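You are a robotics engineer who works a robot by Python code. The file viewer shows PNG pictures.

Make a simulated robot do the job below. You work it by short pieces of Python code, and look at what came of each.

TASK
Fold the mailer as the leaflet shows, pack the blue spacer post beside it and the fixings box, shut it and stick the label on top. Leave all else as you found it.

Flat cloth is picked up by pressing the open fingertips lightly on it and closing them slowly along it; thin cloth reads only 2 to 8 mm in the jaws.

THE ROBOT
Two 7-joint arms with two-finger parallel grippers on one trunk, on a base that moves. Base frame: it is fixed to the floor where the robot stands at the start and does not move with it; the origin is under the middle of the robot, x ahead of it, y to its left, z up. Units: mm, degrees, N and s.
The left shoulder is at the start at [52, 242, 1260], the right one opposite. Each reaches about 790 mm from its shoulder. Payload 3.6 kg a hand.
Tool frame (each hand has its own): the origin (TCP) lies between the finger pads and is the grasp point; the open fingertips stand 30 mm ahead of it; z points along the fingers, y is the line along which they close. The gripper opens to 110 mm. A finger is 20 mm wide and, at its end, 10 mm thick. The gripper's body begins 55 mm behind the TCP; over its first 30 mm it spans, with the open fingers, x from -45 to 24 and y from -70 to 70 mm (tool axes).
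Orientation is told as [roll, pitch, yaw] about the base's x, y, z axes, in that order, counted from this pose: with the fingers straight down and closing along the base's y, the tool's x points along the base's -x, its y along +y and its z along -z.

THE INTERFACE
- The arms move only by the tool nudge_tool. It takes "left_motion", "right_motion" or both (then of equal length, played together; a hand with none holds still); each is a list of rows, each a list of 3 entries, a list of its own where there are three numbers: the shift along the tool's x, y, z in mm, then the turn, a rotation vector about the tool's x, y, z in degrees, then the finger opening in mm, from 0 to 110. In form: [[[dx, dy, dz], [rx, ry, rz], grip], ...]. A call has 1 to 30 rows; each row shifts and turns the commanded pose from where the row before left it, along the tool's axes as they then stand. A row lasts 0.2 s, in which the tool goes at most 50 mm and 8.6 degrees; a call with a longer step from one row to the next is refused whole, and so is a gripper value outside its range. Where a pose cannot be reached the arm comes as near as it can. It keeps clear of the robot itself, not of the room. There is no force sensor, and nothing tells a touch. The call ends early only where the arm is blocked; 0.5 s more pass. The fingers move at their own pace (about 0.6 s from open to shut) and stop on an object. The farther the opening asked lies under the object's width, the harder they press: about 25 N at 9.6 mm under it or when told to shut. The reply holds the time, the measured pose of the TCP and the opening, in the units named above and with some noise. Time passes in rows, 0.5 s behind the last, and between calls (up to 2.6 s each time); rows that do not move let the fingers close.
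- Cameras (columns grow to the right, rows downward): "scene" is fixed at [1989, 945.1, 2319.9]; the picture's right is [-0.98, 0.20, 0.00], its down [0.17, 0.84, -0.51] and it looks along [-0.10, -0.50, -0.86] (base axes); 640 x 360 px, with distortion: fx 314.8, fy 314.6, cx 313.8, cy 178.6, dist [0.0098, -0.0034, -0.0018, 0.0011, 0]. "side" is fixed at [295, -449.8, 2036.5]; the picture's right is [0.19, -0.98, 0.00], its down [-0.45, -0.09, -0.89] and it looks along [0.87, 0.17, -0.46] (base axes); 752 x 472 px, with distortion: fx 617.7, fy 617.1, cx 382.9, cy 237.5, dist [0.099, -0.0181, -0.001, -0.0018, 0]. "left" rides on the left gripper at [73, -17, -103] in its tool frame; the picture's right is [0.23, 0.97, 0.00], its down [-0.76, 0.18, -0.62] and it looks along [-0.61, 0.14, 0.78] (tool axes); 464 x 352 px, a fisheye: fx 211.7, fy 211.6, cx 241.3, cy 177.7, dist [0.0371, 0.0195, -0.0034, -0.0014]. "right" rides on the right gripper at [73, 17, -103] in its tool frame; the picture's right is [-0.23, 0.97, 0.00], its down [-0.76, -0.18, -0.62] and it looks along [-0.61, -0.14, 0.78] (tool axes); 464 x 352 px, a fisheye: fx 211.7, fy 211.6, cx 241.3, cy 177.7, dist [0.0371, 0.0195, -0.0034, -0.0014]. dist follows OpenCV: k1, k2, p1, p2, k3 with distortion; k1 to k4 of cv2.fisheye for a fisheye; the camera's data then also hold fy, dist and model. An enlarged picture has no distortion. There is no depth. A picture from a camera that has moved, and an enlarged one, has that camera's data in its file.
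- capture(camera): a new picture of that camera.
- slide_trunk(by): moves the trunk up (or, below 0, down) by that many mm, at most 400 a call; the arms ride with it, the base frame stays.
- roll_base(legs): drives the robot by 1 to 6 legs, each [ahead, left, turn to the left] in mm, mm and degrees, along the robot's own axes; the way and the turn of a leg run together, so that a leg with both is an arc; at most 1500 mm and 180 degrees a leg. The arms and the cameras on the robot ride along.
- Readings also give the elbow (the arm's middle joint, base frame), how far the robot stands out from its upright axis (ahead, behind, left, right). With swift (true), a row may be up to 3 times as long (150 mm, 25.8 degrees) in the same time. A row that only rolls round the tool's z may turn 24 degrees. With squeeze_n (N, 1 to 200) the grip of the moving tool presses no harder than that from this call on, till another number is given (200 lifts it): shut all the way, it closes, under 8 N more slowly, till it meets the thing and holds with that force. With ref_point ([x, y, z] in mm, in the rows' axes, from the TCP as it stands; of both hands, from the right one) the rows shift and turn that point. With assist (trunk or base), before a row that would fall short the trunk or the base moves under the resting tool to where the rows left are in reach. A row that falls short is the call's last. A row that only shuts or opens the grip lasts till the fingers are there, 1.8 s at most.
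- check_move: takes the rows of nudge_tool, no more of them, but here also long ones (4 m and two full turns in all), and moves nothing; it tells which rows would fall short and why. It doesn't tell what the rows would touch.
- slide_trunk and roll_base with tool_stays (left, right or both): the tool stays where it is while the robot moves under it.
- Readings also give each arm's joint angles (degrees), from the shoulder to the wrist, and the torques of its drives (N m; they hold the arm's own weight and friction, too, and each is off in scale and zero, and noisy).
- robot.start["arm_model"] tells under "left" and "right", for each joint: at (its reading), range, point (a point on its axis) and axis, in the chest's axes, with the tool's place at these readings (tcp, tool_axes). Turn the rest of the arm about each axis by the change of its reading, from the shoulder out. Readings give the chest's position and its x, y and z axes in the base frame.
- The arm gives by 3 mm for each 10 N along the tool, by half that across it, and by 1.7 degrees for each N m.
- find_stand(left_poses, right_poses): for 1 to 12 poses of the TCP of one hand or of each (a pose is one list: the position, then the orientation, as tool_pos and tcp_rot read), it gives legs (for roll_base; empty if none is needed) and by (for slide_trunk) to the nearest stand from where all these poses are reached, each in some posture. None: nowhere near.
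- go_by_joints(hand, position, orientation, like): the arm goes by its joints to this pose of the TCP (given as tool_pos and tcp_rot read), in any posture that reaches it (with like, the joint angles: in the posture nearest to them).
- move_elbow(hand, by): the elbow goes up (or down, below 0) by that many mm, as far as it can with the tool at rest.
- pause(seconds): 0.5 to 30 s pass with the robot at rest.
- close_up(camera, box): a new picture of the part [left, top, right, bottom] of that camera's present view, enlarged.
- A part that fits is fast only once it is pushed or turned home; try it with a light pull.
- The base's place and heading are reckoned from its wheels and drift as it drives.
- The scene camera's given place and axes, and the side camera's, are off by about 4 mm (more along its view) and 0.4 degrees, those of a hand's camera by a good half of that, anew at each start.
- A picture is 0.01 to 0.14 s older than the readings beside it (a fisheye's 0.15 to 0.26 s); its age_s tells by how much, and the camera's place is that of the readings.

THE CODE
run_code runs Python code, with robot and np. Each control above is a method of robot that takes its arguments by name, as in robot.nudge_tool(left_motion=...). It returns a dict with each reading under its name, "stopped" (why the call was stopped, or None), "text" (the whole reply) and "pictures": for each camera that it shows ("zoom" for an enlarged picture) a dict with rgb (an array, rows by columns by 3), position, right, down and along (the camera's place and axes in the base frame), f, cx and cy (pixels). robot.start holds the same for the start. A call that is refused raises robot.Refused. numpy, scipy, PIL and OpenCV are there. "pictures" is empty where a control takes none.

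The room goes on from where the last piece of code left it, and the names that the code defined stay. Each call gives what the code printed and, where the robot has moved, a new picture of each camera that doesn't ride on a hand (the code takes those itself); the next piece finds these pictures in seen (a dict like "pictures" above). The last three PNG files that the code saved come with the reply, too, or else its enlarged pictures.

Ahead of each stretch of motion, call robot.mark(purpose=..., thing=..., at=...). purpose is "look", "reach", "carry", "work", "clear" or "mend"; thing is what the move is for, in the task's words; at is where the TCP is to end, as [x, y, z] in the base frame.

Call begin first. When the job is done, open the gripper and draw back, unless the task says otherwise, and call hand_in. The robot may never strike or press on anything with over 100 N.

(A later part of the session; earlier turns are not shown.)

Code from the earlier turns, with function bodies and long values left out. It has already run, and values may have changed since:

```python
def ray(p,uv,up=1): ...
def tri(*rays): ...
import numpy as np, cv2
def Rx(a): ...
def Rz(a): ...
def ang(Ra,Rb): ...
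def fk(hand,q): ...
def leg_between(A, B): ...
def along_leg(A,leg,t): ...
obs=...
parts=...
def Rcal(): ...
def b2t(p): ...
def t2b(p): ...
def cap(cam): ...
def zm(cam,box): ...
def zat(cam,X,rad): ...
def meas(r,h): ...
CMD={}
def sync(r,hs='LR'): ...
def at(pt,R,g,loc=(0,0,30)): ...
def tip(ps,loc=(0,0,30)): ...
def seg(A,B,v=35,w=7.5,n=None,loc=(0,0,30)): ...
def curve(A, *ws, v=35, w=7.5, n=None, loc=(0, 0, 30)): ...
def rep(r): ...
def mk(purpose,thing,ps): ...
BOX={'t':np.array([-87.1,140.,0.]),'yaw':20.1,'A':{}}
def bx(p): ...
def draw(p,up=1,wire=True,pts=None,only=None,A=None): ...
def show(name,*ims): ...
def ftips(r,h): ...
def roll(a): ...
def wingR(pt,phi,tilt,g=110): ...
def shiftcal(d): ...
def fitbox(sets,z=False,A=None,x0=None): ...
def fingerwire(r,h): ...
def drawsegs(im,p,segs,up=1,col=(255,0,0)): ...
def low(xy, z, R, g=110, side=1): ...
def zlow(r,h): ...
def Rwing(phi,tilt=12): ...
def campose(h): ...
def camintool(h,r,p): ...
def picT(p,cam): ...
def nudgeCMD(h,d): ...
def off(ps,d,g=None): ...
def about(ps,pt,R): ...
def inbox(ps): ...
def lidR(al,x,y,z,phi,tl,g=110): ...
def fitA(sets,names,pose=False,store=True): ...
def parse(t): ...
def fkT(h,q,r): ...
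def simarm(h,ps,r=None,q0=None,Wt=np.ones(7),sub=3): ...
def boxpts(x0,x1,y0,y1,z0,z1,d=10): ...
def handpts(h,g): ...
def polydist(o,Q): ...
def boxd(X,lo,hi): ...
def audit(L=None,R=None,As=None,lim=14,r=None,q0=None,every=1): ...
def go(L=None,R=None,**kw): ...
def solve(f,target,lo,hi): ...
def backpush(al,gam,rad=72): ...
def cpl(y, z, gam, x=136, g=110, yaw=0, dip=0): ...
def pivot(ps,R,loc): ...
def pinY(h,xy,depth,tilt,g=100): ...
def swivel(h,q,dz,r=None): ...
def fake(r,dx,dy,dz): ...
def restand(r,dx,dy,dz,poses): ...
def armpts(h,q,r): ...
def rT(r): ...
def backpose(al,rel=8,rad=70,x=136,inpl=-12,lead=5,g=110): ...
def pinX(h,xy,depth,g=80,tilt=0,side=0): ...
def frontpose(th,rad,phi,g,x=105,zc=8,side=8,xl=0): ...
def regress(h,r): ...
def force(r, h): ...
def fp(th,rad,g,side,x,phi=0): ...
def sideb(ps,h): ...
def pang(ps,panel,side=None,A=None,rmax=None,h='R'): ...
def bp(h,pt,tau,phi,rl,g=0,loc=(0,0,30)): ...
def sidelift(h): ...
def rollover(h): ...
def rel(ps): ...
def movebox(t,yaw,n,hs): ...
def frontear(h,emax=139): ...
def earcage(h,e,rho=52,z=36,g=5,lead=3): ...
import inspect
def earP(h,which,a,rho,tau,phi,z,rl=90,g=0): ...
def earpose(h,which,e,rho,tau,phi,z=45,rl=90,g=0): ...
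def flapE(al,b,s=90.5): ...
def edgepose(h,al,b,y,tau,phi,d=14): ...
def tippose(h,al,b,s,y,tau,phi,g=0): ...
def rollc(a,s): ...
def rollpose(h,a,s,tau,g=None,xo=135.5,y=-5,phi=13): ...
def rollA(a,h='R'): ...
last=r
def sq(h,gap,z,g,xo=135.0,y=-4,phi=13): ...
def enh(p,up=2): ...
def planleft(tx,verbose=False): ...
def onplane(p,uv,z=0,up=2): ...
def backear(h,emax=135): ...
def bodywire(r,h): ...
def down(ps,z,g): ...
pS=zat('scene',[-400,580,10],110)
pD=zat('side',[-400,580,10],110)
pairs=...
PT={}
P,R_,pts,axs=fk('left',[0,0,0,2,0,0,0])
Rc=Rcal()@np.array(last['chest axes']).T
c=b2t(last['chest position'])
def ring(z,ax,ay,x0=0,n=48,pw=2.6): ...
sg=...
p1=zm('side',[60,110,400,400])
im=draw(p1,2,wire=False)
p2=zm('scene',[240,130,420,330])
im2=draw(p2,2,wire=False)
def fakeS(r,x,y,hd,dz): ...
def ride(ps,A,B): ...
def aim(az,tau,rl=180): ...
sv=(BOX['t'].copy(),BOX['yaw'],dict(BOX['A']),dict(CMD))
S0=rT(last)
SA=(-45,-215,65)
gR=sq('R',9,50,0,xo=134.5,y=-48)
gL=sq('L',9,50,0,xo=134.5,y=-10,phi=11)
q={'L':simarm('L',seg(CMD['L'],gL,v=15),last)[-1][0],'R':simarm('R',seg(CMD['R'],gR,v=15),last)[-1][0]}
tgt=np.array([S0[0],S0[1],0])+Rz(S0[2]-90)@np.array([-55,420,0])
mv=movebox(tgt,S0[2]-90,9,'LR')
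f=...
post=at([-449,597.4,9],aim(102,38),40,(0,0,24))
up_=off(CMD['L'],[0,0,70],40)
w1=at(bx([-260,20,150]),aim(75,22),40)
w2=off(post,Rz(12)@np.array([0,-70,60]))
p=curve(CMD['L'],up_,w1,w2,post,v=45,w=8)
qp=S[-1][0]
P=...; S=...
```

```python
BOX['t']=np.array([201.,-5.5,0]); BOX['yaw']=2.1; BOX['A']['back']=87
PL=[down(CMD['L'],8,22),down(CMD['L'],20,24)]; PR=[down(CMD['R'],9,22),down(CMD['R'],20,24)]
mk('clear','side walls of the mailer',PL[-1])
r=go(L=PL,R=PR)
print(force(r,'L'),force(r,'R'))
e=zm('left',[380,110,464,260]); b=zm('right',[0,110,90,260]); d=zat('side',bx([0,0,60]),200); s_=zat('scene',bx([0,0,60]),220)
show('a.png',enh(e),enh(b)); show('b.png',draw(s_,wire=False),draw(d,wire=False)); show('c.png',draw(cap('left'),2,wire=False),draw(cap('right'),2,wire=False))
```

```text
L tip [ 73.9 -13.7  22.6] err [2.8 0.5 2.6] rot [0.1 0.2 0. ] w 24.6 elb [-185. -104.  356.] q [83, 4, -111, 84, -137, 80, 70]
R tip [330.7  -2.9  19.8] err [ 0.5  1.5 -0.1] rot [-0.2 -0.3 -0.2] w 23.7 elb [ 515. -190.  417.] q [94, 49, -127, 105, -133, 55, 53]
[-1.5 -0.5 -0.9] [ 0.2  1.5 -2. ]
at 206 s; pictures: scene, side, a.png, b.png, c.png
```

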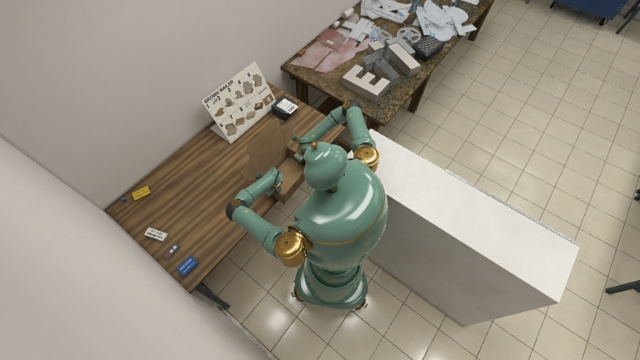

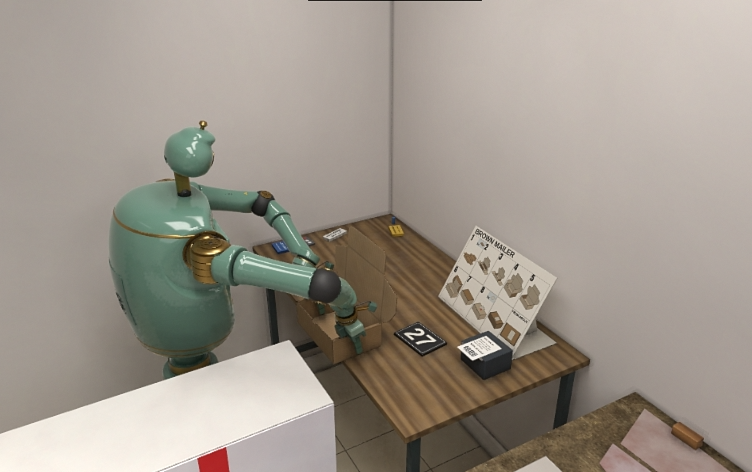

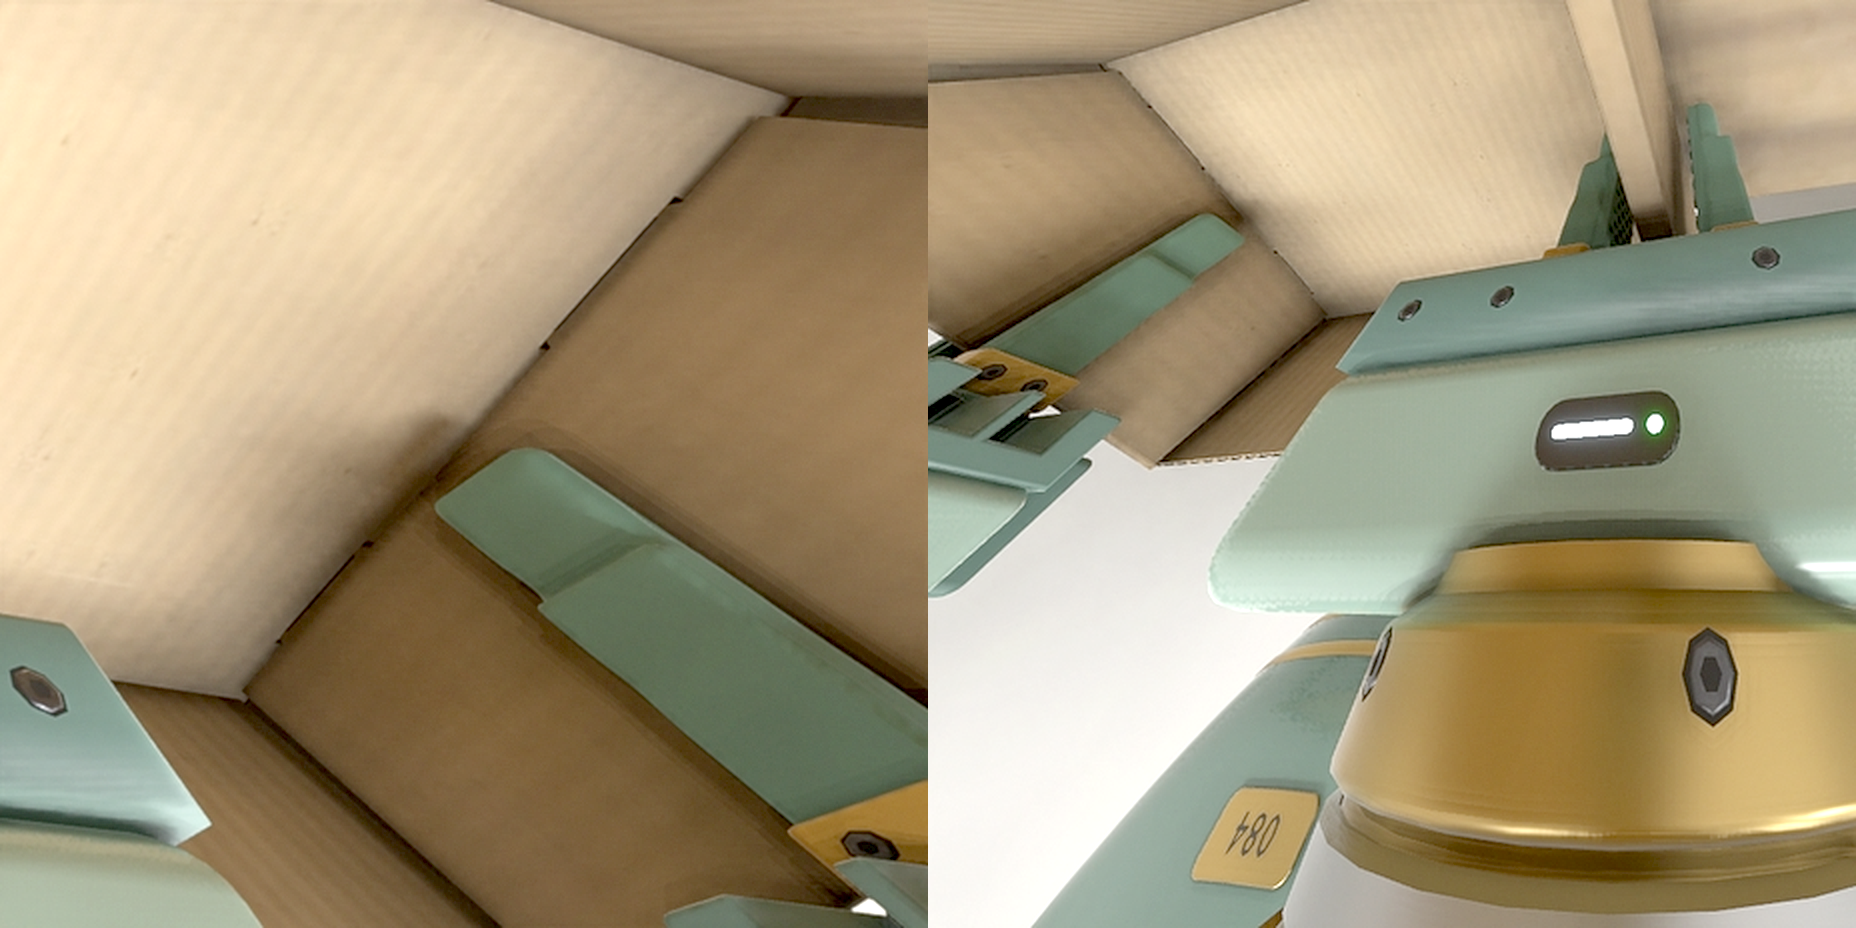

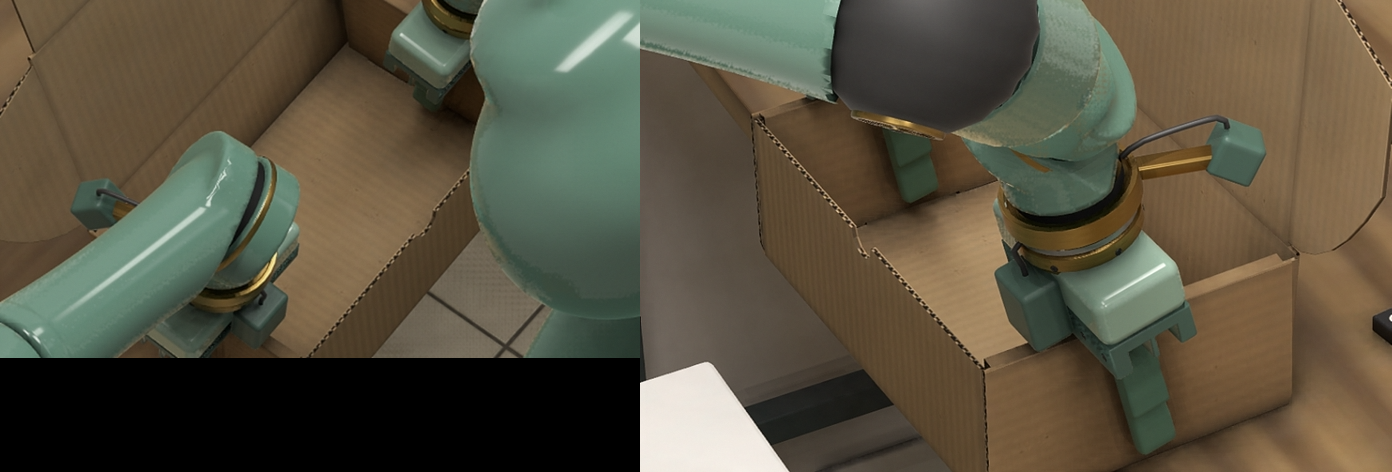

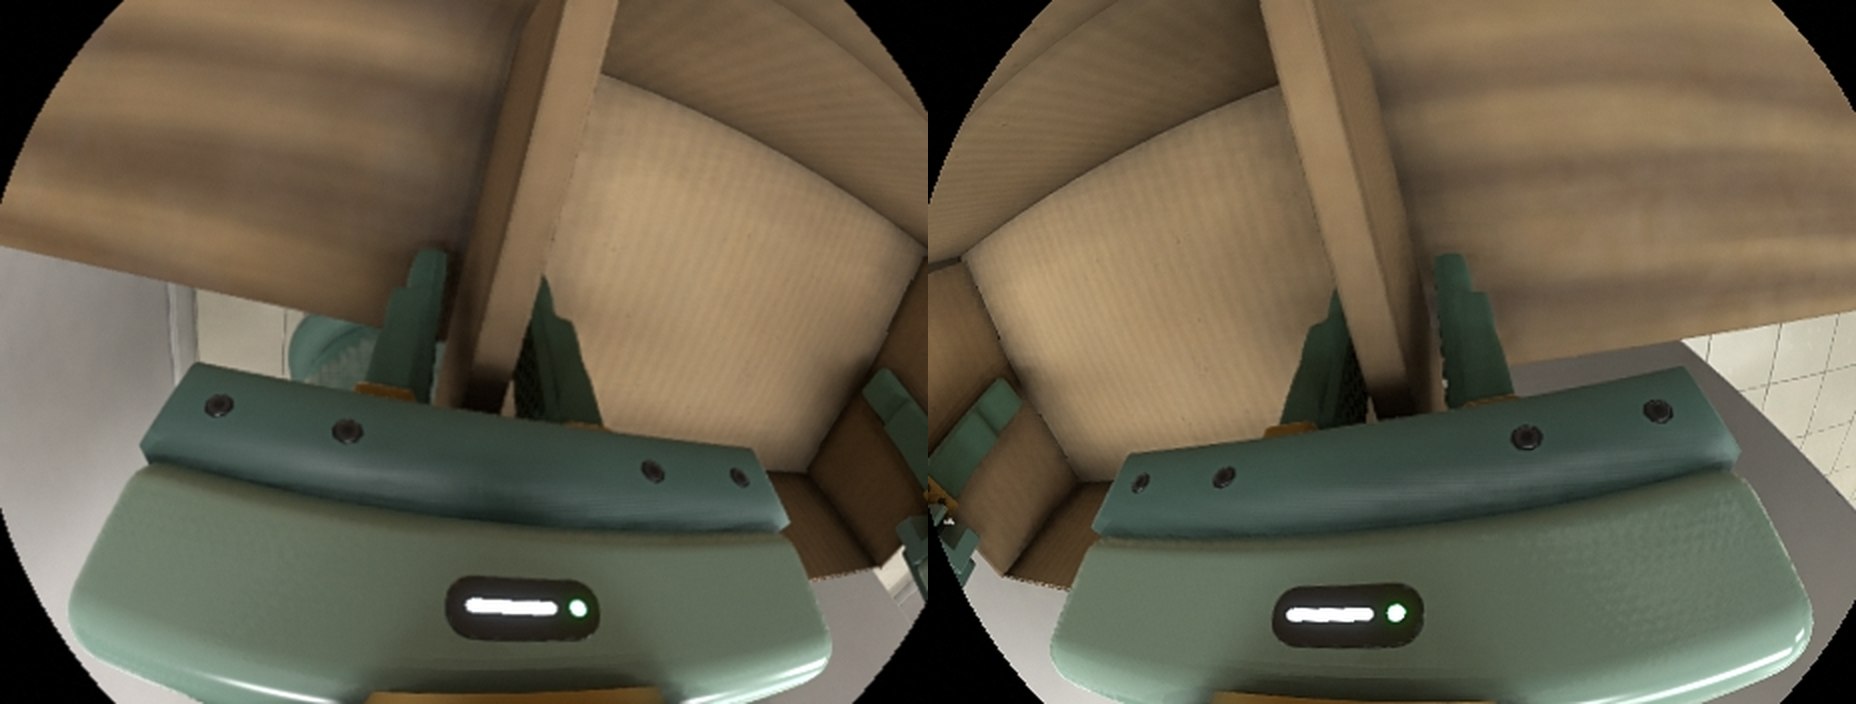

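```python
S0=rT(last)
gR=sq('R',9,48,0,xo=134.5,y=-46)
PR=seg(CMD['R'],off(gR,[0,0,0],22),n=3)+[gR]
PL=[down(CMD['L'],z,g) for z,g in((48,26),(80,28),(108,30),(122,32))]
audit(L=PL,R=PR)
mk('reach','right side wall of the mailer',gR)
r=go(L=PL,R=PR); print(force(r,'R'))
# plan the slide
sv=(BOX['t'].copy(),BOX['yaw'])
tgt=np.array([S0[0],S0[1],0])+Rz(S0[2]-90)@np.array([-75,445,0]); print(tgt)
mv=movebox(tgt,S0[2]-90,9,'LR')
for h in 'LR':
    S=simarm(h,mv[h],last); print(h,S[-1][0].round(),S[-1][1].round(),tip(mv[h][-1]).round())
s_=zat('scene',sv[0]+[0,0,60],220); d=zat('side',sv[0]+[0,0,60],200)
BOX['t'],BOX['yaw']=sv
show('b.png',draw(s_),draw(d)); show('c.png',draw(cap('left'),2),draw(cap('right'),2))
```

```text
4 rows; near: L fing-earBL 11@0, L fing-earFL 6@0, L fing-sideL 9@0, L fing-topL 8@0, L fing-inL 6@0, R fing-earFR 0@3, R fing-sideR 0@3, R fing-topR 0@3, R fing-inR 0@3
  L q end [94, 7, -107, 95, -131, 88, 68] margin [76, 28, 37, 49, 28, 76, 102] min|j6| 81 maxdq 3 err 0.0 0.0 elb [-202.  -91.  422.]
  R q end [98, 56, -129, 117, -140, 60, 57] margin [72, 74, 18, 27, 24, 104, 115] min|j6| 56 maxdq 4 err 0.0 0.0 elb [ 538. -215.  430.]
L tip [ 72.8 -12.  122. ] err [ 1.5  2.1 -0. ] rot [ 0.3 -0.1  0.1] w 31.6 elb [-200.  -93.  422.] q [94, 7, -106, 95, -131, 88, 68]
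R tip [333.6 -45.6  48.1] err [0.8 1.2 0.2] rot [-0.3 -0.4 -0.1] w 9.0 elb [ 537. -217.  432.] q [98, 56, -129, 117, -140, 61, 56]
[0.5 1.7 1.1]
[-23.6 -20.8   0. ]
L [  99.   47. -114.  119. -133.   79.   54.] [-403. -171.  443.] [-154.  -23.  122.]
R [  89.   18. -118.  111. -145.   80.   82.] [ 364. -107.  391.] [106. -68.  48.]
at 207 s; pictures: scene, side, b.png, c.png
```

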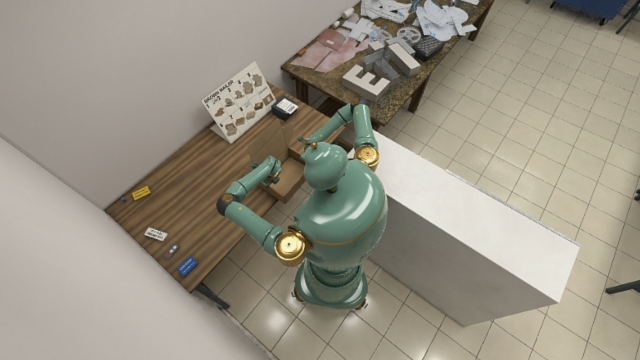

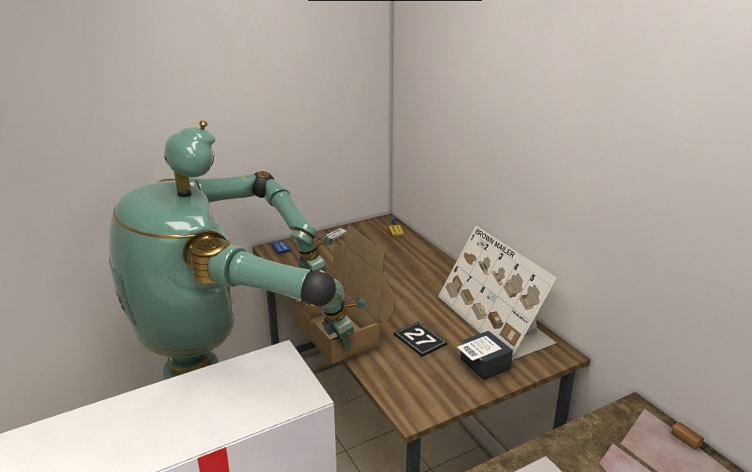

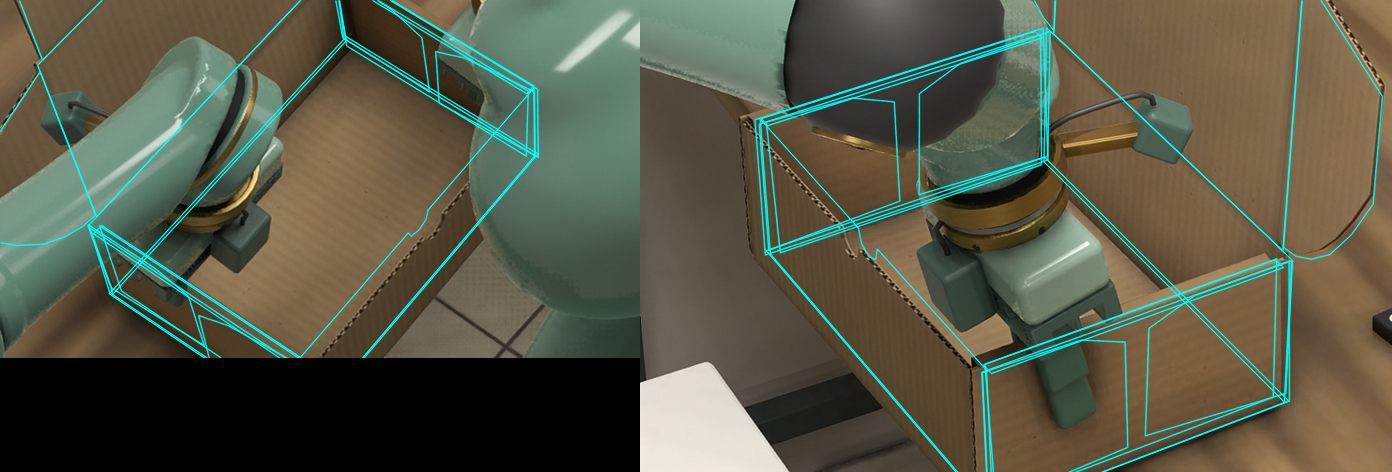

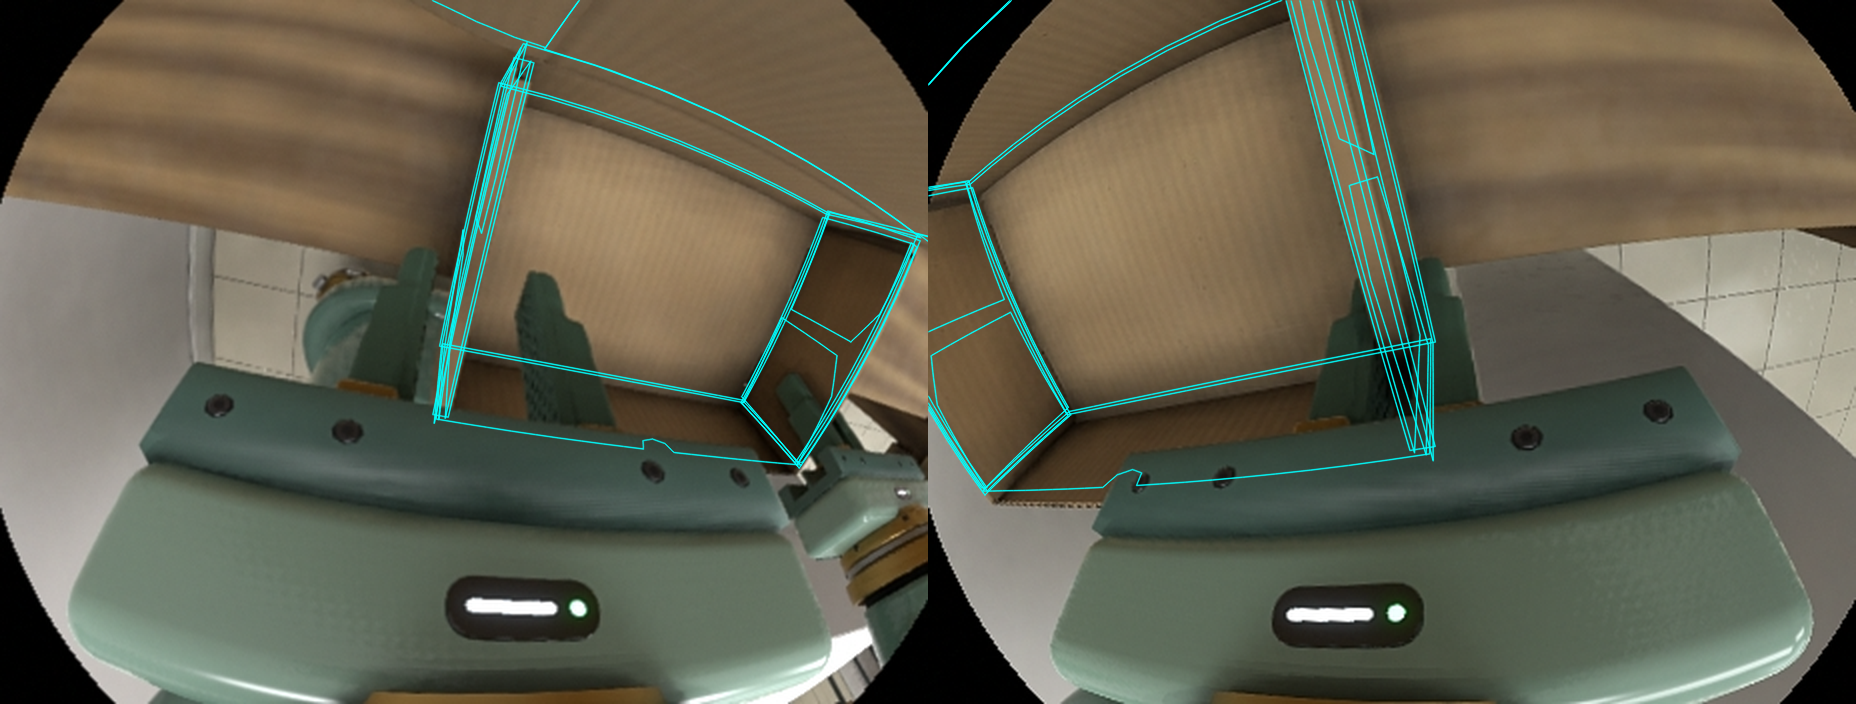

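```python
BOX['t']=np.array([201.,-12.5,0]); BOX['yaw']=2.0
tgt=np.array([S0[0],S0[1],0])+Rz(S0[2]-90)@np.array([-75,448,0])
mv=movebox(tgt,S0[2]-90,9,'LR')
mvL=[off(p,np.array([-25,-25,10])*(i+1)/9,32+i) for i,p in enumerate(mv['L'])]
mk('carry','mailer',mv['R'][-1])
r=go(L=mvL,R=mv['R']); print(force(r,'R'))
SA=(-45,-215,65); leg=leg_between(rT(last),SA); print(leg,rT(last))
for t in np.linspace(0,1,5):
    S=along_leg(rT(last),leg,t) if len(inspect.signature(along_leg).parameters)==3 else None
    print(np.round(S), ride((b2t(last['left_elbow']),np.eye(3),0),rT(last),S)[0].round(), ride((b2t(last['right_elbow']),np.eye(3),0),rT(last),S)[0].round(), ride((bx([136,90,0]),np.eye(3),0),rT(last),S)[0].round())
s_=zat('scene',bx([0,0,60]),240); d=zat('side',bx([0,0,60]),220)
show('b.png',draw(s_),draw(d))
```

```text
L tip [-178.7  -37.6  132.8] err [-0.5  1.   0.8] rot [ 0.2 -0.1 -0. ] w 39.5 elb [-428. -192.  452.] q [103, 53, -116, 124, -133, 79, 53]
R tip [105.3 -55.8  46.5] err [-1.2  2.2 -1.5] rot [-0.  -0.3 -0.3] w 9.0 elb [ 363. -105.  390.] q [89, 18, -117, 109, -144, 80, 79]
[-1.7  1.6 -0.2]
[np.float64(226.7458692799906), np.float64(146.40599219196412), np.float64(-24.400000000000006)] (np.float64(46.83485966922126), np.float64(-466.63551468120943), 89.4)
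[  47. -467.   89.] [-428. -192.  452.] [ 363. -105.  390.] [113.  71.   0.]
[  14. -408.   83.] [-429.  -85.  452.] [367. -81. 390.] [137. 120.   0.]
[ -13. -346.   77.] [-419.   23.  452.] [373. -59. 390.] [166. 165.   0.]
[ -32. -281.   71.] [-397.  128.  452.] [381. -37. 390.] [200. 208.   0.]
[ -45. -215.   65.] [-364.  231.  452.] [392. -16. 390.] [238. 247.   0.]
at 210 s; pictures: scene, side, b.png
```

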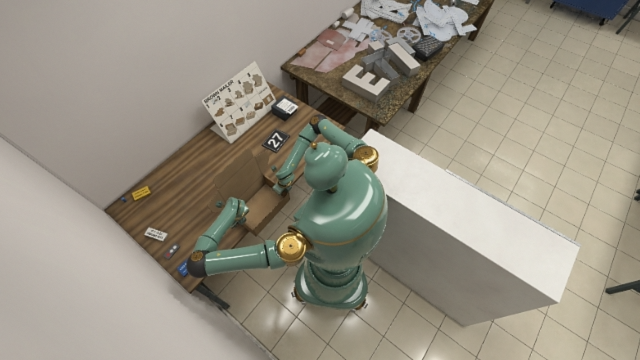

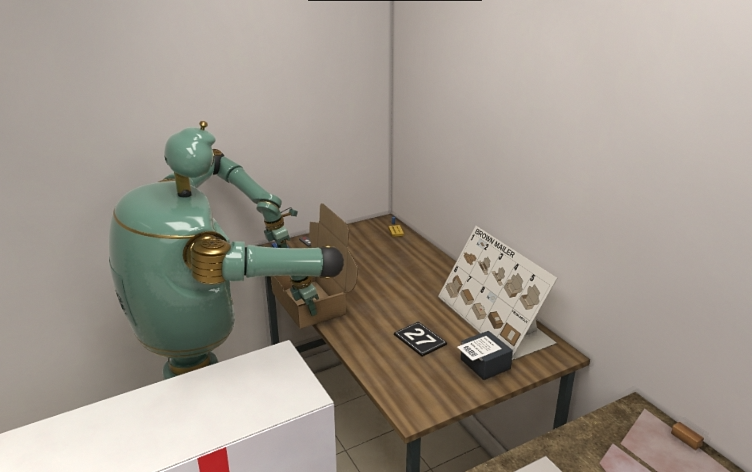

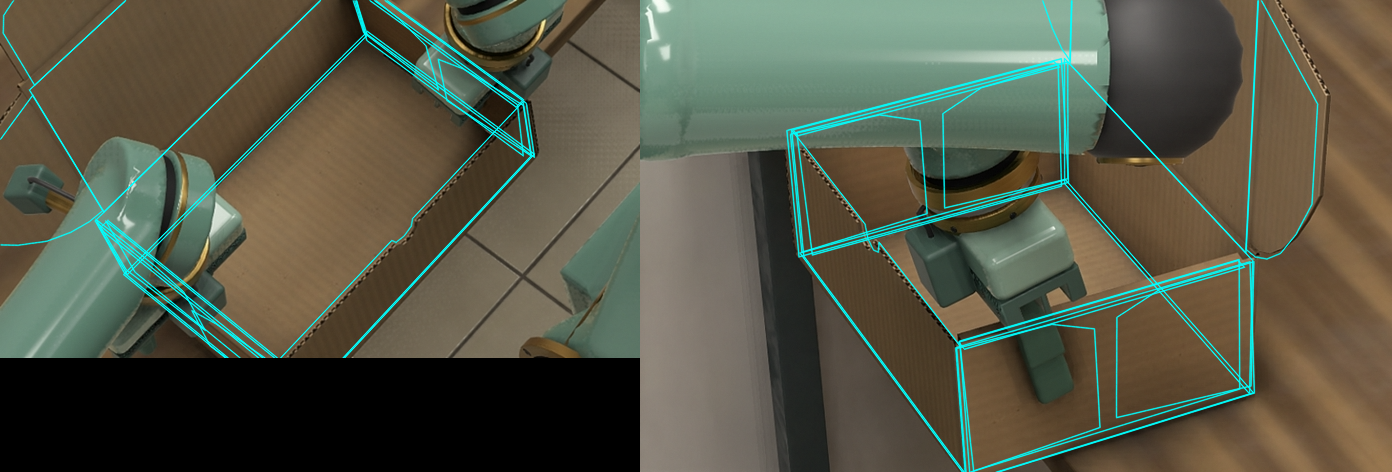

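```python
S0=rT(last); relR=rel((meas(last,'R')[0],meas(last,'R')[1],0)); oldR=CMD['R']; oldL=CMD['L']
robot.mark(purpose='carry',thing='mailer',at=t2b(ride(CMD['R'],S0,SA)[0]).round(1).tolist())
r=robot.roll_base(legs=[[round(float(v),1) for v in leg]]); last=r; print(r['stopped']); S1=rT(r); print(S1)
BOX['t']=ride((BOX['t'],np.eye(3),0),S0,S1)[0]; BOX['yaw']+=S1[2]-S0[2]
sync(r); rep(r); print(force(r,'R'),BOX['t'],BOX['yaw'], ride(oldR,S0,S1)[0]-CMD['R'][0])
s_=zat('scene',bx([0,0,60]),260); d=zat('side',bx([0,0,60]),260)
im1=draw(s_); im2=draw(d)
for im,p in((im1,s_),(im2,d)): drawsegs(im,p,fingerwire(r,'L')+fingerwire(r,'R'),1,(255,0,0))
show('b.png',im1,im2); show('c.png',draw(cap('left'),2,pts=[PT[k] for k in PT]),draw(cap('right'),2))
```

```text
None
(np.float64(-45.0671384750824), np.float64(-214.23162656320824), 63.49999999999999)
L tip [-62.7 269.3 133. ] err [0. 0. 0.] rot [0. 0. 0.] w 39.5 elb [-348.  242.  452.] q [103, 53, -116, 124, -133, 79, 53]
R tip [186.9 130.3  46.7] err [0. 0. 0.] rot [0. 0. 0.] w 9.0 elb [396. -29. 392.] q [90, 18, -117, 109, -144, 80, 79]
[-0.2  1.1  0.3] [ 87.7 220.3   0. ] -26.500000000000007 [ 0.2 -3.   1.3]
at 213 s; pictures: scene, side, b.png, c.png
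```

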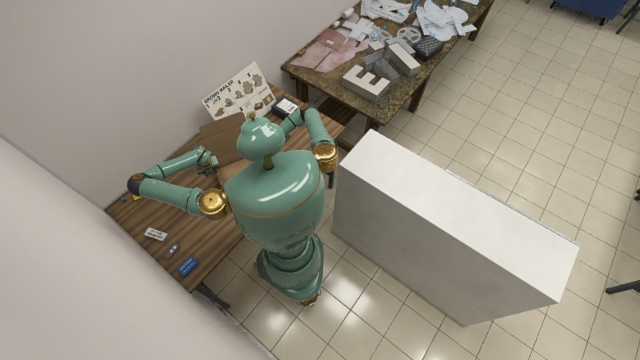

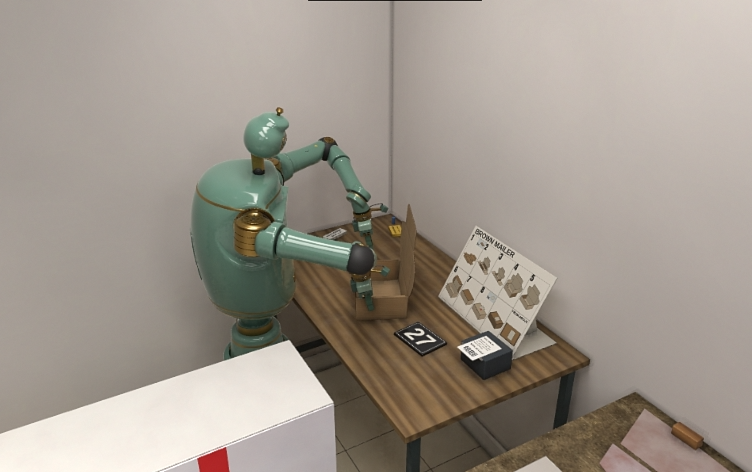

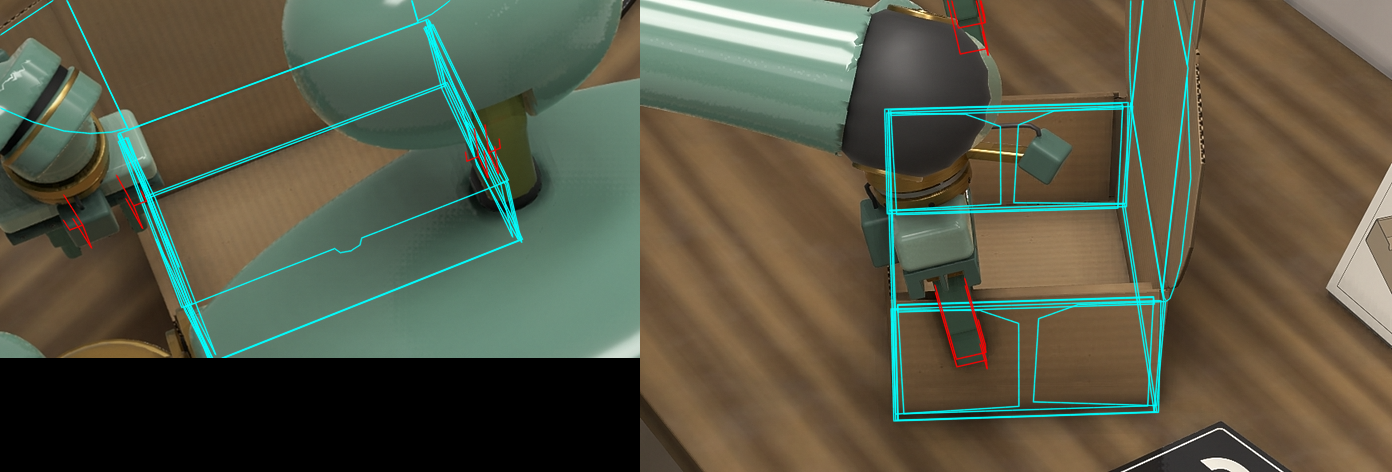

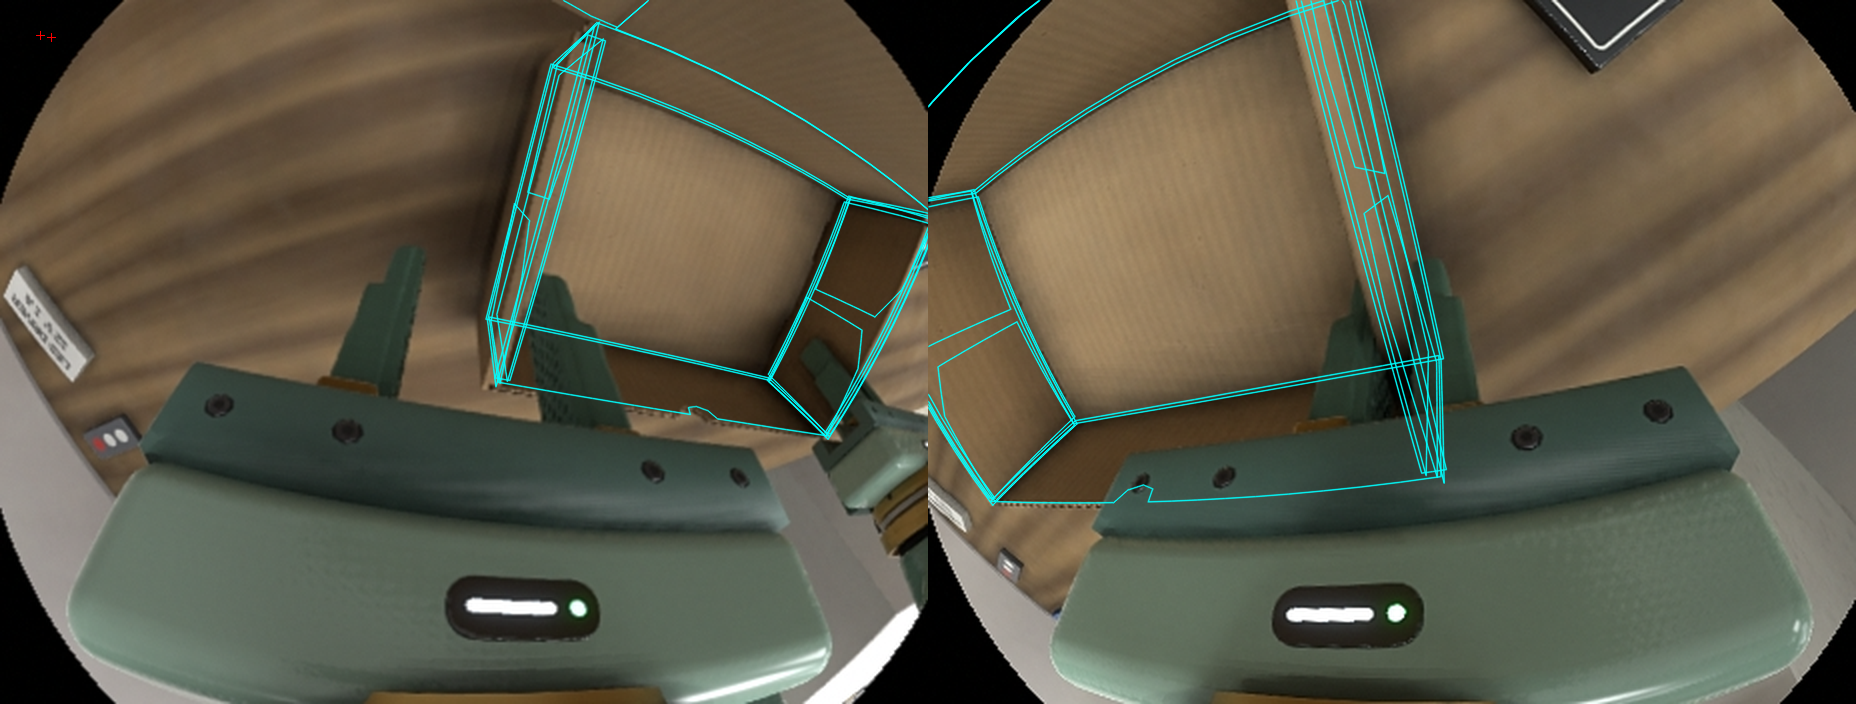

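```python
robot.mark(purpose='reach',thing='blue spacer post',at=t2b([-449,597.4,30]).round(1).tolist())
r=robot.slide_trunk(by=-60,tool_stays='both'); last=r; print(r['stopped']); old=dict(CMD); sync(r); rep(r); print(force(r,'R'),CMD['R'][0]-old['R'][0],b2t(r['chest position']))
post=at([-449,597.4,14],aim(104,40),44,(0,0,22))
pre=off(post,Rz(14)@np.array([0,-55,48]))
w1=at([-175,345,135],aim(72,18),42); w2=at([-320,480,105],aim(92,32),44)
p=curve(CMD['L'],w1,w2,pre,v=42,w=8)
audit(L=p+seg(pre,post,v=20)); S=simarm('L',p+seg(pre,post,v=20),last); print([s[1].round().tolist() for s in S[::2]]); print([s[0].round().tolist() for s in S[::3]])
```

```text
None
L tip [-61.7 269.9 133.9] err [0. 0. 0.] rot [0. 0. 0.] w 39.5 elb [-363.  244.  415.] q [114, 57, -113, 130, -128, 87, 50]
R tip [187.5 130.4  47.1] err [0. 0. 0.] rot [0. 0. 0.] w 9.0 elb [413. -15. 367.] q [99, 20, -113, 118, -140, 87, 79]
[-1.   1.5 -0.1] [0.6 0.1 0.4] [ -18.2 -160.1  383.1]
16 rows; near: L fing-table 1@15, L fing-wallB 29@15, L arm-wall 5@7, R fing-earFR 0@0, R fing-sideR 0@0, R fing-topR 0@0, R fing-inR 0@0
  L q end [87, 64, -123, 47, -100, 22, 39] margin [52, 60, 22, 13, 26, 77, 115] min|j6| 21 maxdq 13 err 0.0 0.0 elb [-400.  221.  330.]
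[[-398.0, 224.0, 412.0], [-453.0, 180.0, 396.0], [-478.0, 151.0, 384.0], [-484.0, 143.0, 378.0], [-483.0, 145.0, 375.0], [-473.0, 157.0, 372.0], [-451.0, 182.0, 363.0], [-419.0, 209.0, 346.0]]
[[116.0, 64.0, -115.0, 131.0, -130.0, 87.0, 46.0], [118.0, 82.0, -118.0, 126.0, -134.0, 83.0, 34.0], [115.0, 87.0, -119.0, 111.0, -138.0, 70.0, 37.0], [110.0, 85.0, -122.0, 93.0, -137.0, 52.0, 47.0], [100.0, 77.0, -125.0, 71.0, -130.0, 33.0, 57.0], [87.0, 64.0, -123.0, 47.0, -100.0, 22.0, 39.0]]
at 215 s; pictures: scene, side
```

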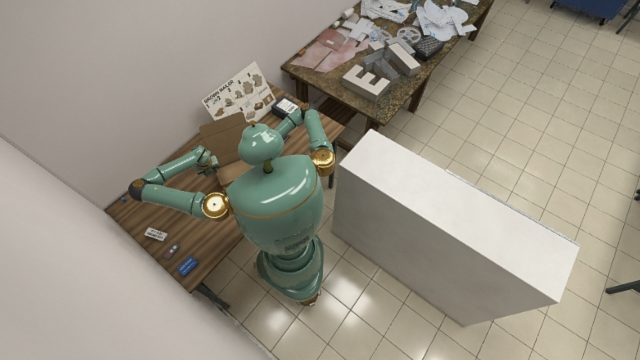

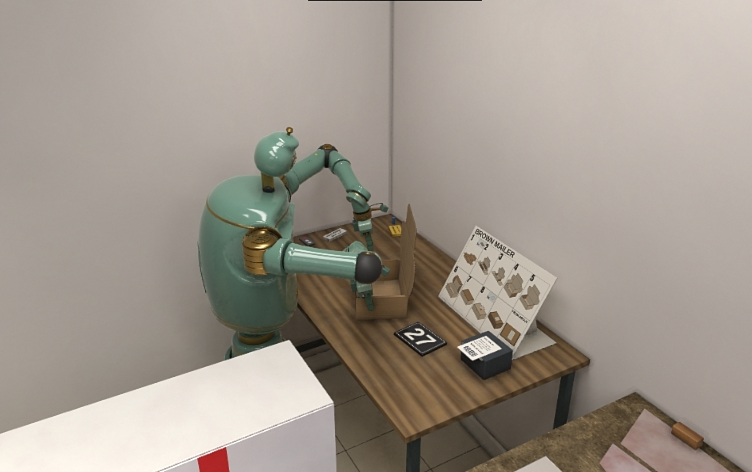

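```python
post=at([-449,597.4,17],aim(110,40),44,(0,0,22))
pre=off(post,Rz(22)@np.array([0,-55,50]))
w1=at([-140,365,135],aim(85,10),42); w2=at([-215,480,125],aim(115,15),44); w3=at([-335,530,100],aim(118,28),44)
p=curve(CMD['L'],w1,w2,w3,pre,v=42,w=8)
audit(L=p+seg(pre,post,v=20)); S=simarm('L',p+seg(pre,post,v=20),last); print([s[1].round().tolist() for s in S[::1]]); print([s[0].round().tolist() for s in S[::3]])
print(np.round([ang(a[1],b[1]) for a,b in zip([CMD['L']]+p,p)],1))
```

```text
17 rows; near: L fing-table 4@16, L fing-wallB 27@16, L arm-wall 30@12, R fing-earFR 0@0, R fing-sideR 0@0, R fing-topR 0@0, R fing-inR 0@0
  L q end [85, 64, -117, 48, -114, 29, 50] margin [54, 68, 29, 18, 24, 75, 110] min|j6| 28 maxdq 11 err 0.0 0.0 elb [-399.  221.  328.]
[[-384.0, 233.0, 414.0], [-398.0, 224.0, 411.0], [-406.0, 220.0, 410.0], [-407.0, 219.0, 408.0], [-402.0, 223.0, 407.0], [-395.0, 227.0, 405.0], [-391.0, 230.0, 402.0], [-400.0, 225.0, 398.0], [-413.0, 216.0, 392.0], [-425.0, 206.0, 386.0], [-438.0, 195.0, 379.0], [-450.0, 183.0, 372.0], [-459.0, 174.0, 364.0], [-447.0, 186.0, 359.0], [-433.0, 198.0, 352.0], [-417.0, 210.0, 342.0], [-399.0, 221.0, 328.0]]
[[115.0, 61.0, -114.0, 126.0, -127.0, 88.0, 47.0], [115.0, 66.0, -115.0, 110.0, -125.0, 89.0, 46.0], [112.0, 63.0, -114.0, 90.0, -125.0, 87.0, 54.0], [108.0, 71.0, -116.0, 84.0, -134.0, 75.0, 56.0], [98.0, 79.0, -118.0, 78.0, -140.0, 46.0, 62.0], [90.0, 68.0, -118.0, 58.0, -124.0, 33.0, 57.0]]
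[7.  7.  7.  7.6 7.6 7.6 7.6 4.  4.  4.  4.6 5.5 5.5]
at 215 s; pictures: none, as the robot has not moved
```

```python
pre=off(post,Rz(35)@np.array([0,-42,55]))
w3=at([-330,555,108],aim(118,26),44)
p=curve(CMD['L'],w1,w2,w3,pre,v=42,w=8)
audit(L=p+seg(pre,post,v=20)); S=simarm('L',p,last); print(min(s[1][0] for s in S))
mk('reach','blue spacer post',post)
r=go(L=p)
c=cap('left'); pts=[PT[k] for k in PT]
e=zat('left',[-420,580,15],120); s_=zat('scene',[-420,560,50],170); d=zat('side',[-420,560,60],170)
im1=draw(s_,wire=False,pts=pts); im2=draw(d,wire=False,pts=pts)
for im,p_ in((im1,s_),(im2,d)): drawsegs(im,p_,fingerwire(r,'L'),1,(255,0,0))
show('a.png',im1,im2); show('b.png',draw(c,2,wire=False,pts=pts),draw(e,2,wire=False,pts=pts))
```

```text
17 rows; near: L fing-table 4@16, L fing-wallB 27@16, R fing-earFR 0@0, R fing-sideR 0@0, R fing-topR 0@0, R fing-inR 0@0
  L q end [84, 64, -115, 48, -115, 30, 50] margin [54, 71, 31, 18, 27, 75, 113] min|j6| 29 maxdq 12 err 0.0 0.0 elb [-400.  220.  326.]
-448.18017378701757
L tip [-427.7  569.5   65.5] err [-0.9  1.7 -0.4] rot [-0.   0.1  0.4] w 43.5 elb [-448.  187.  362.] q [96, 76, -114, 73, -137, 46, 58]
R tip [186.9 131.   45.8] err [-0.6  0.7 -1.3] rot [0.  0.1 0. ] w 9.0 elb [414. -18. 368.] q [99, 20, -113, 118, -140, 87, 80]
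at 218 s; pictures: scene, side, a.png, b.png
```

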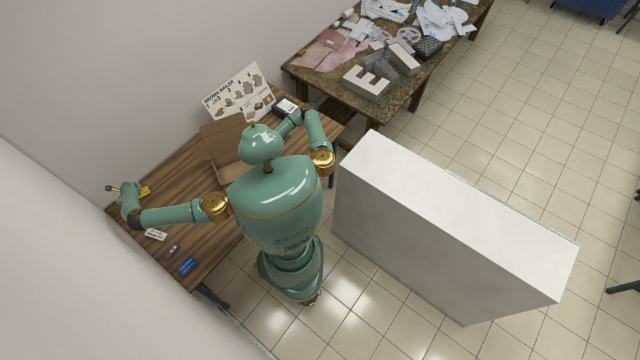

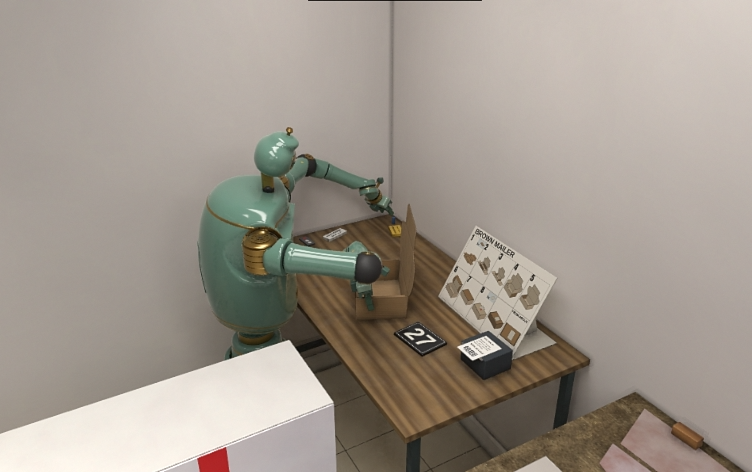

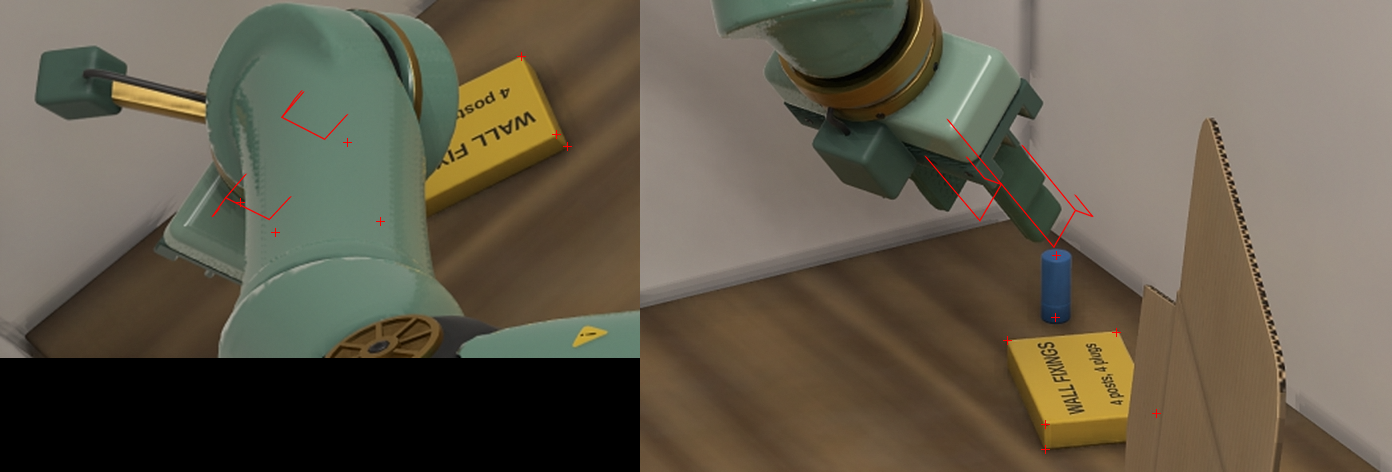

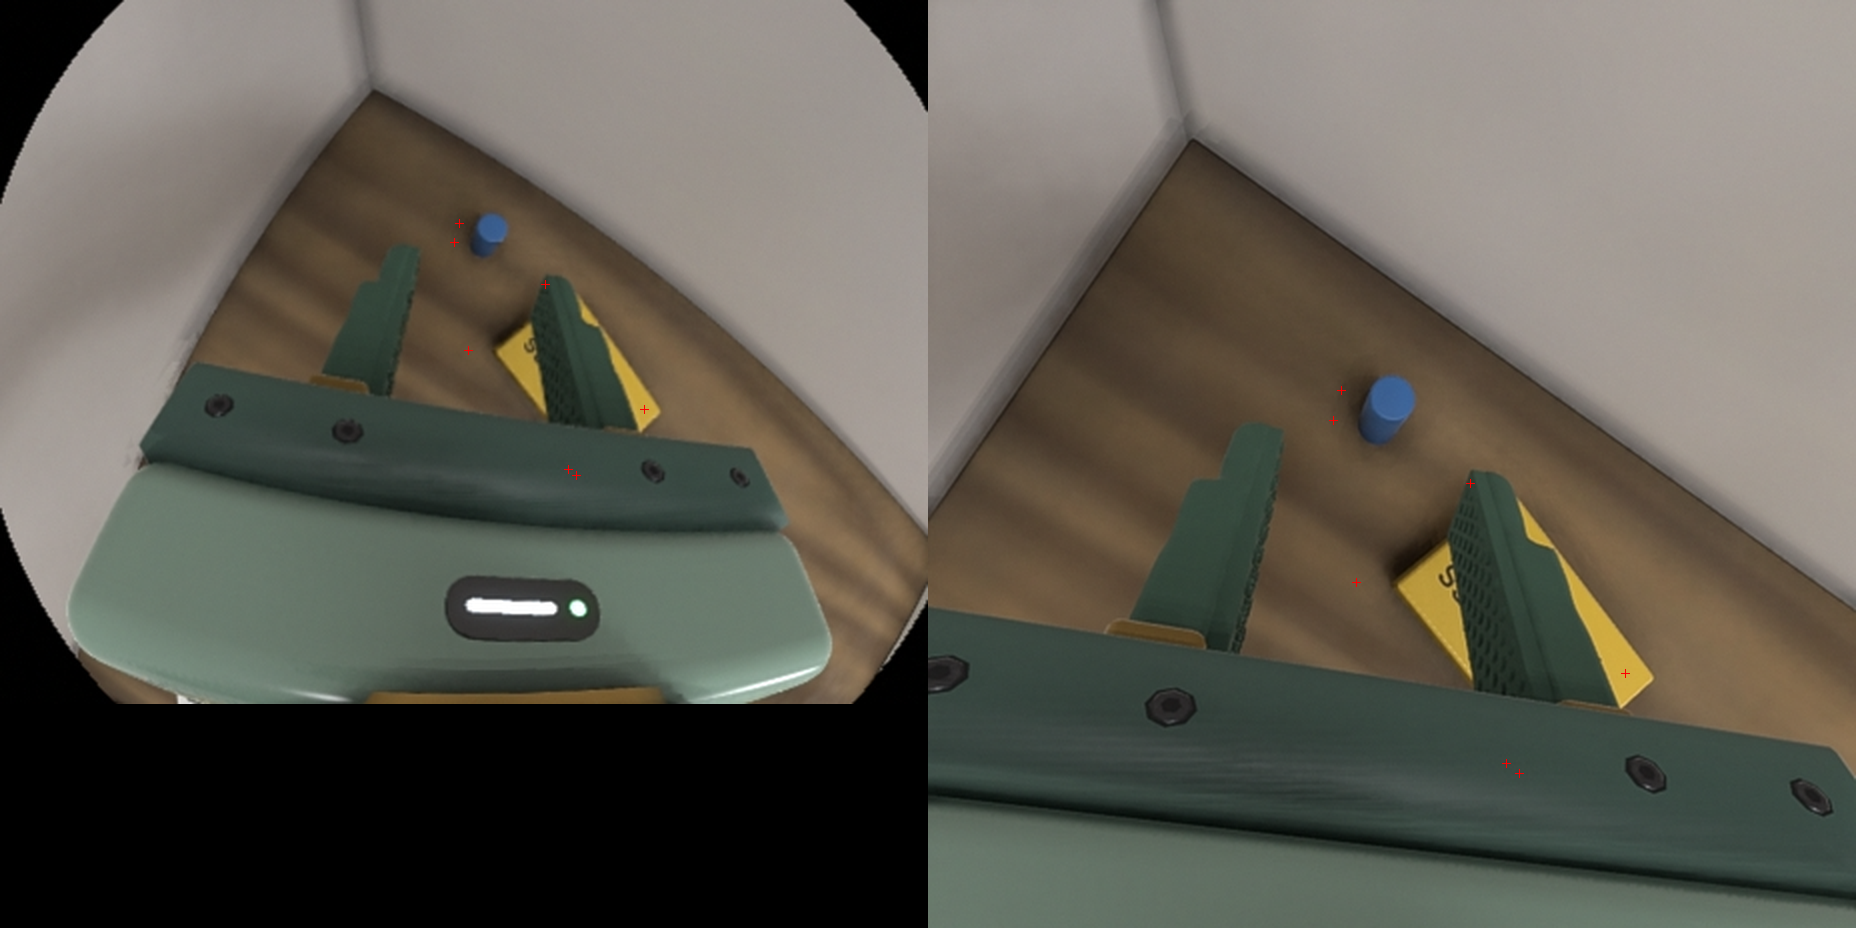

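```python
pp=onplane(e,(464,397),31.5); fl=onplane(e,(469,585),13); br=onplane(e,(725,679),13)
print(pp,fl,br,np.linalg.norm(br-fl),np.linalg.norm(PT['BR']-PT['FL']))
print(pp-PT['top'],fl-PT['FL'],br-PT['BR'])
# R fingertip seen by the side camera, for the offset near the box
d=zat('side',tip(CMD['R']),90); im=draw(d,1.5,wire=True,only=['sideR']); drawsegs(im,d,fingerwire(last,'R'),1.5,(255,0,0))
s_=zat('scene',bx([-130,0,60]),150); im2=draw(s_,1.2,only=['sideL','topL','back'])
show('a.png',im,im2)
pr=zm('right',[280,0,400,70]); show('b.png',draw(pr,2,wire=False,pts=[[288,157,12]]))
```

```text
[-434.8  603.2   31.5] [-402.5  557.8   13. ] [-308.3  575.7   13. ] 95.83805125405631 98.68995039286199
[14.1  5.8  1.7] [12.3  5.9  1. ] [9.9 3.2 0.9]
at 218 s; pictures: a.png, b.png
```

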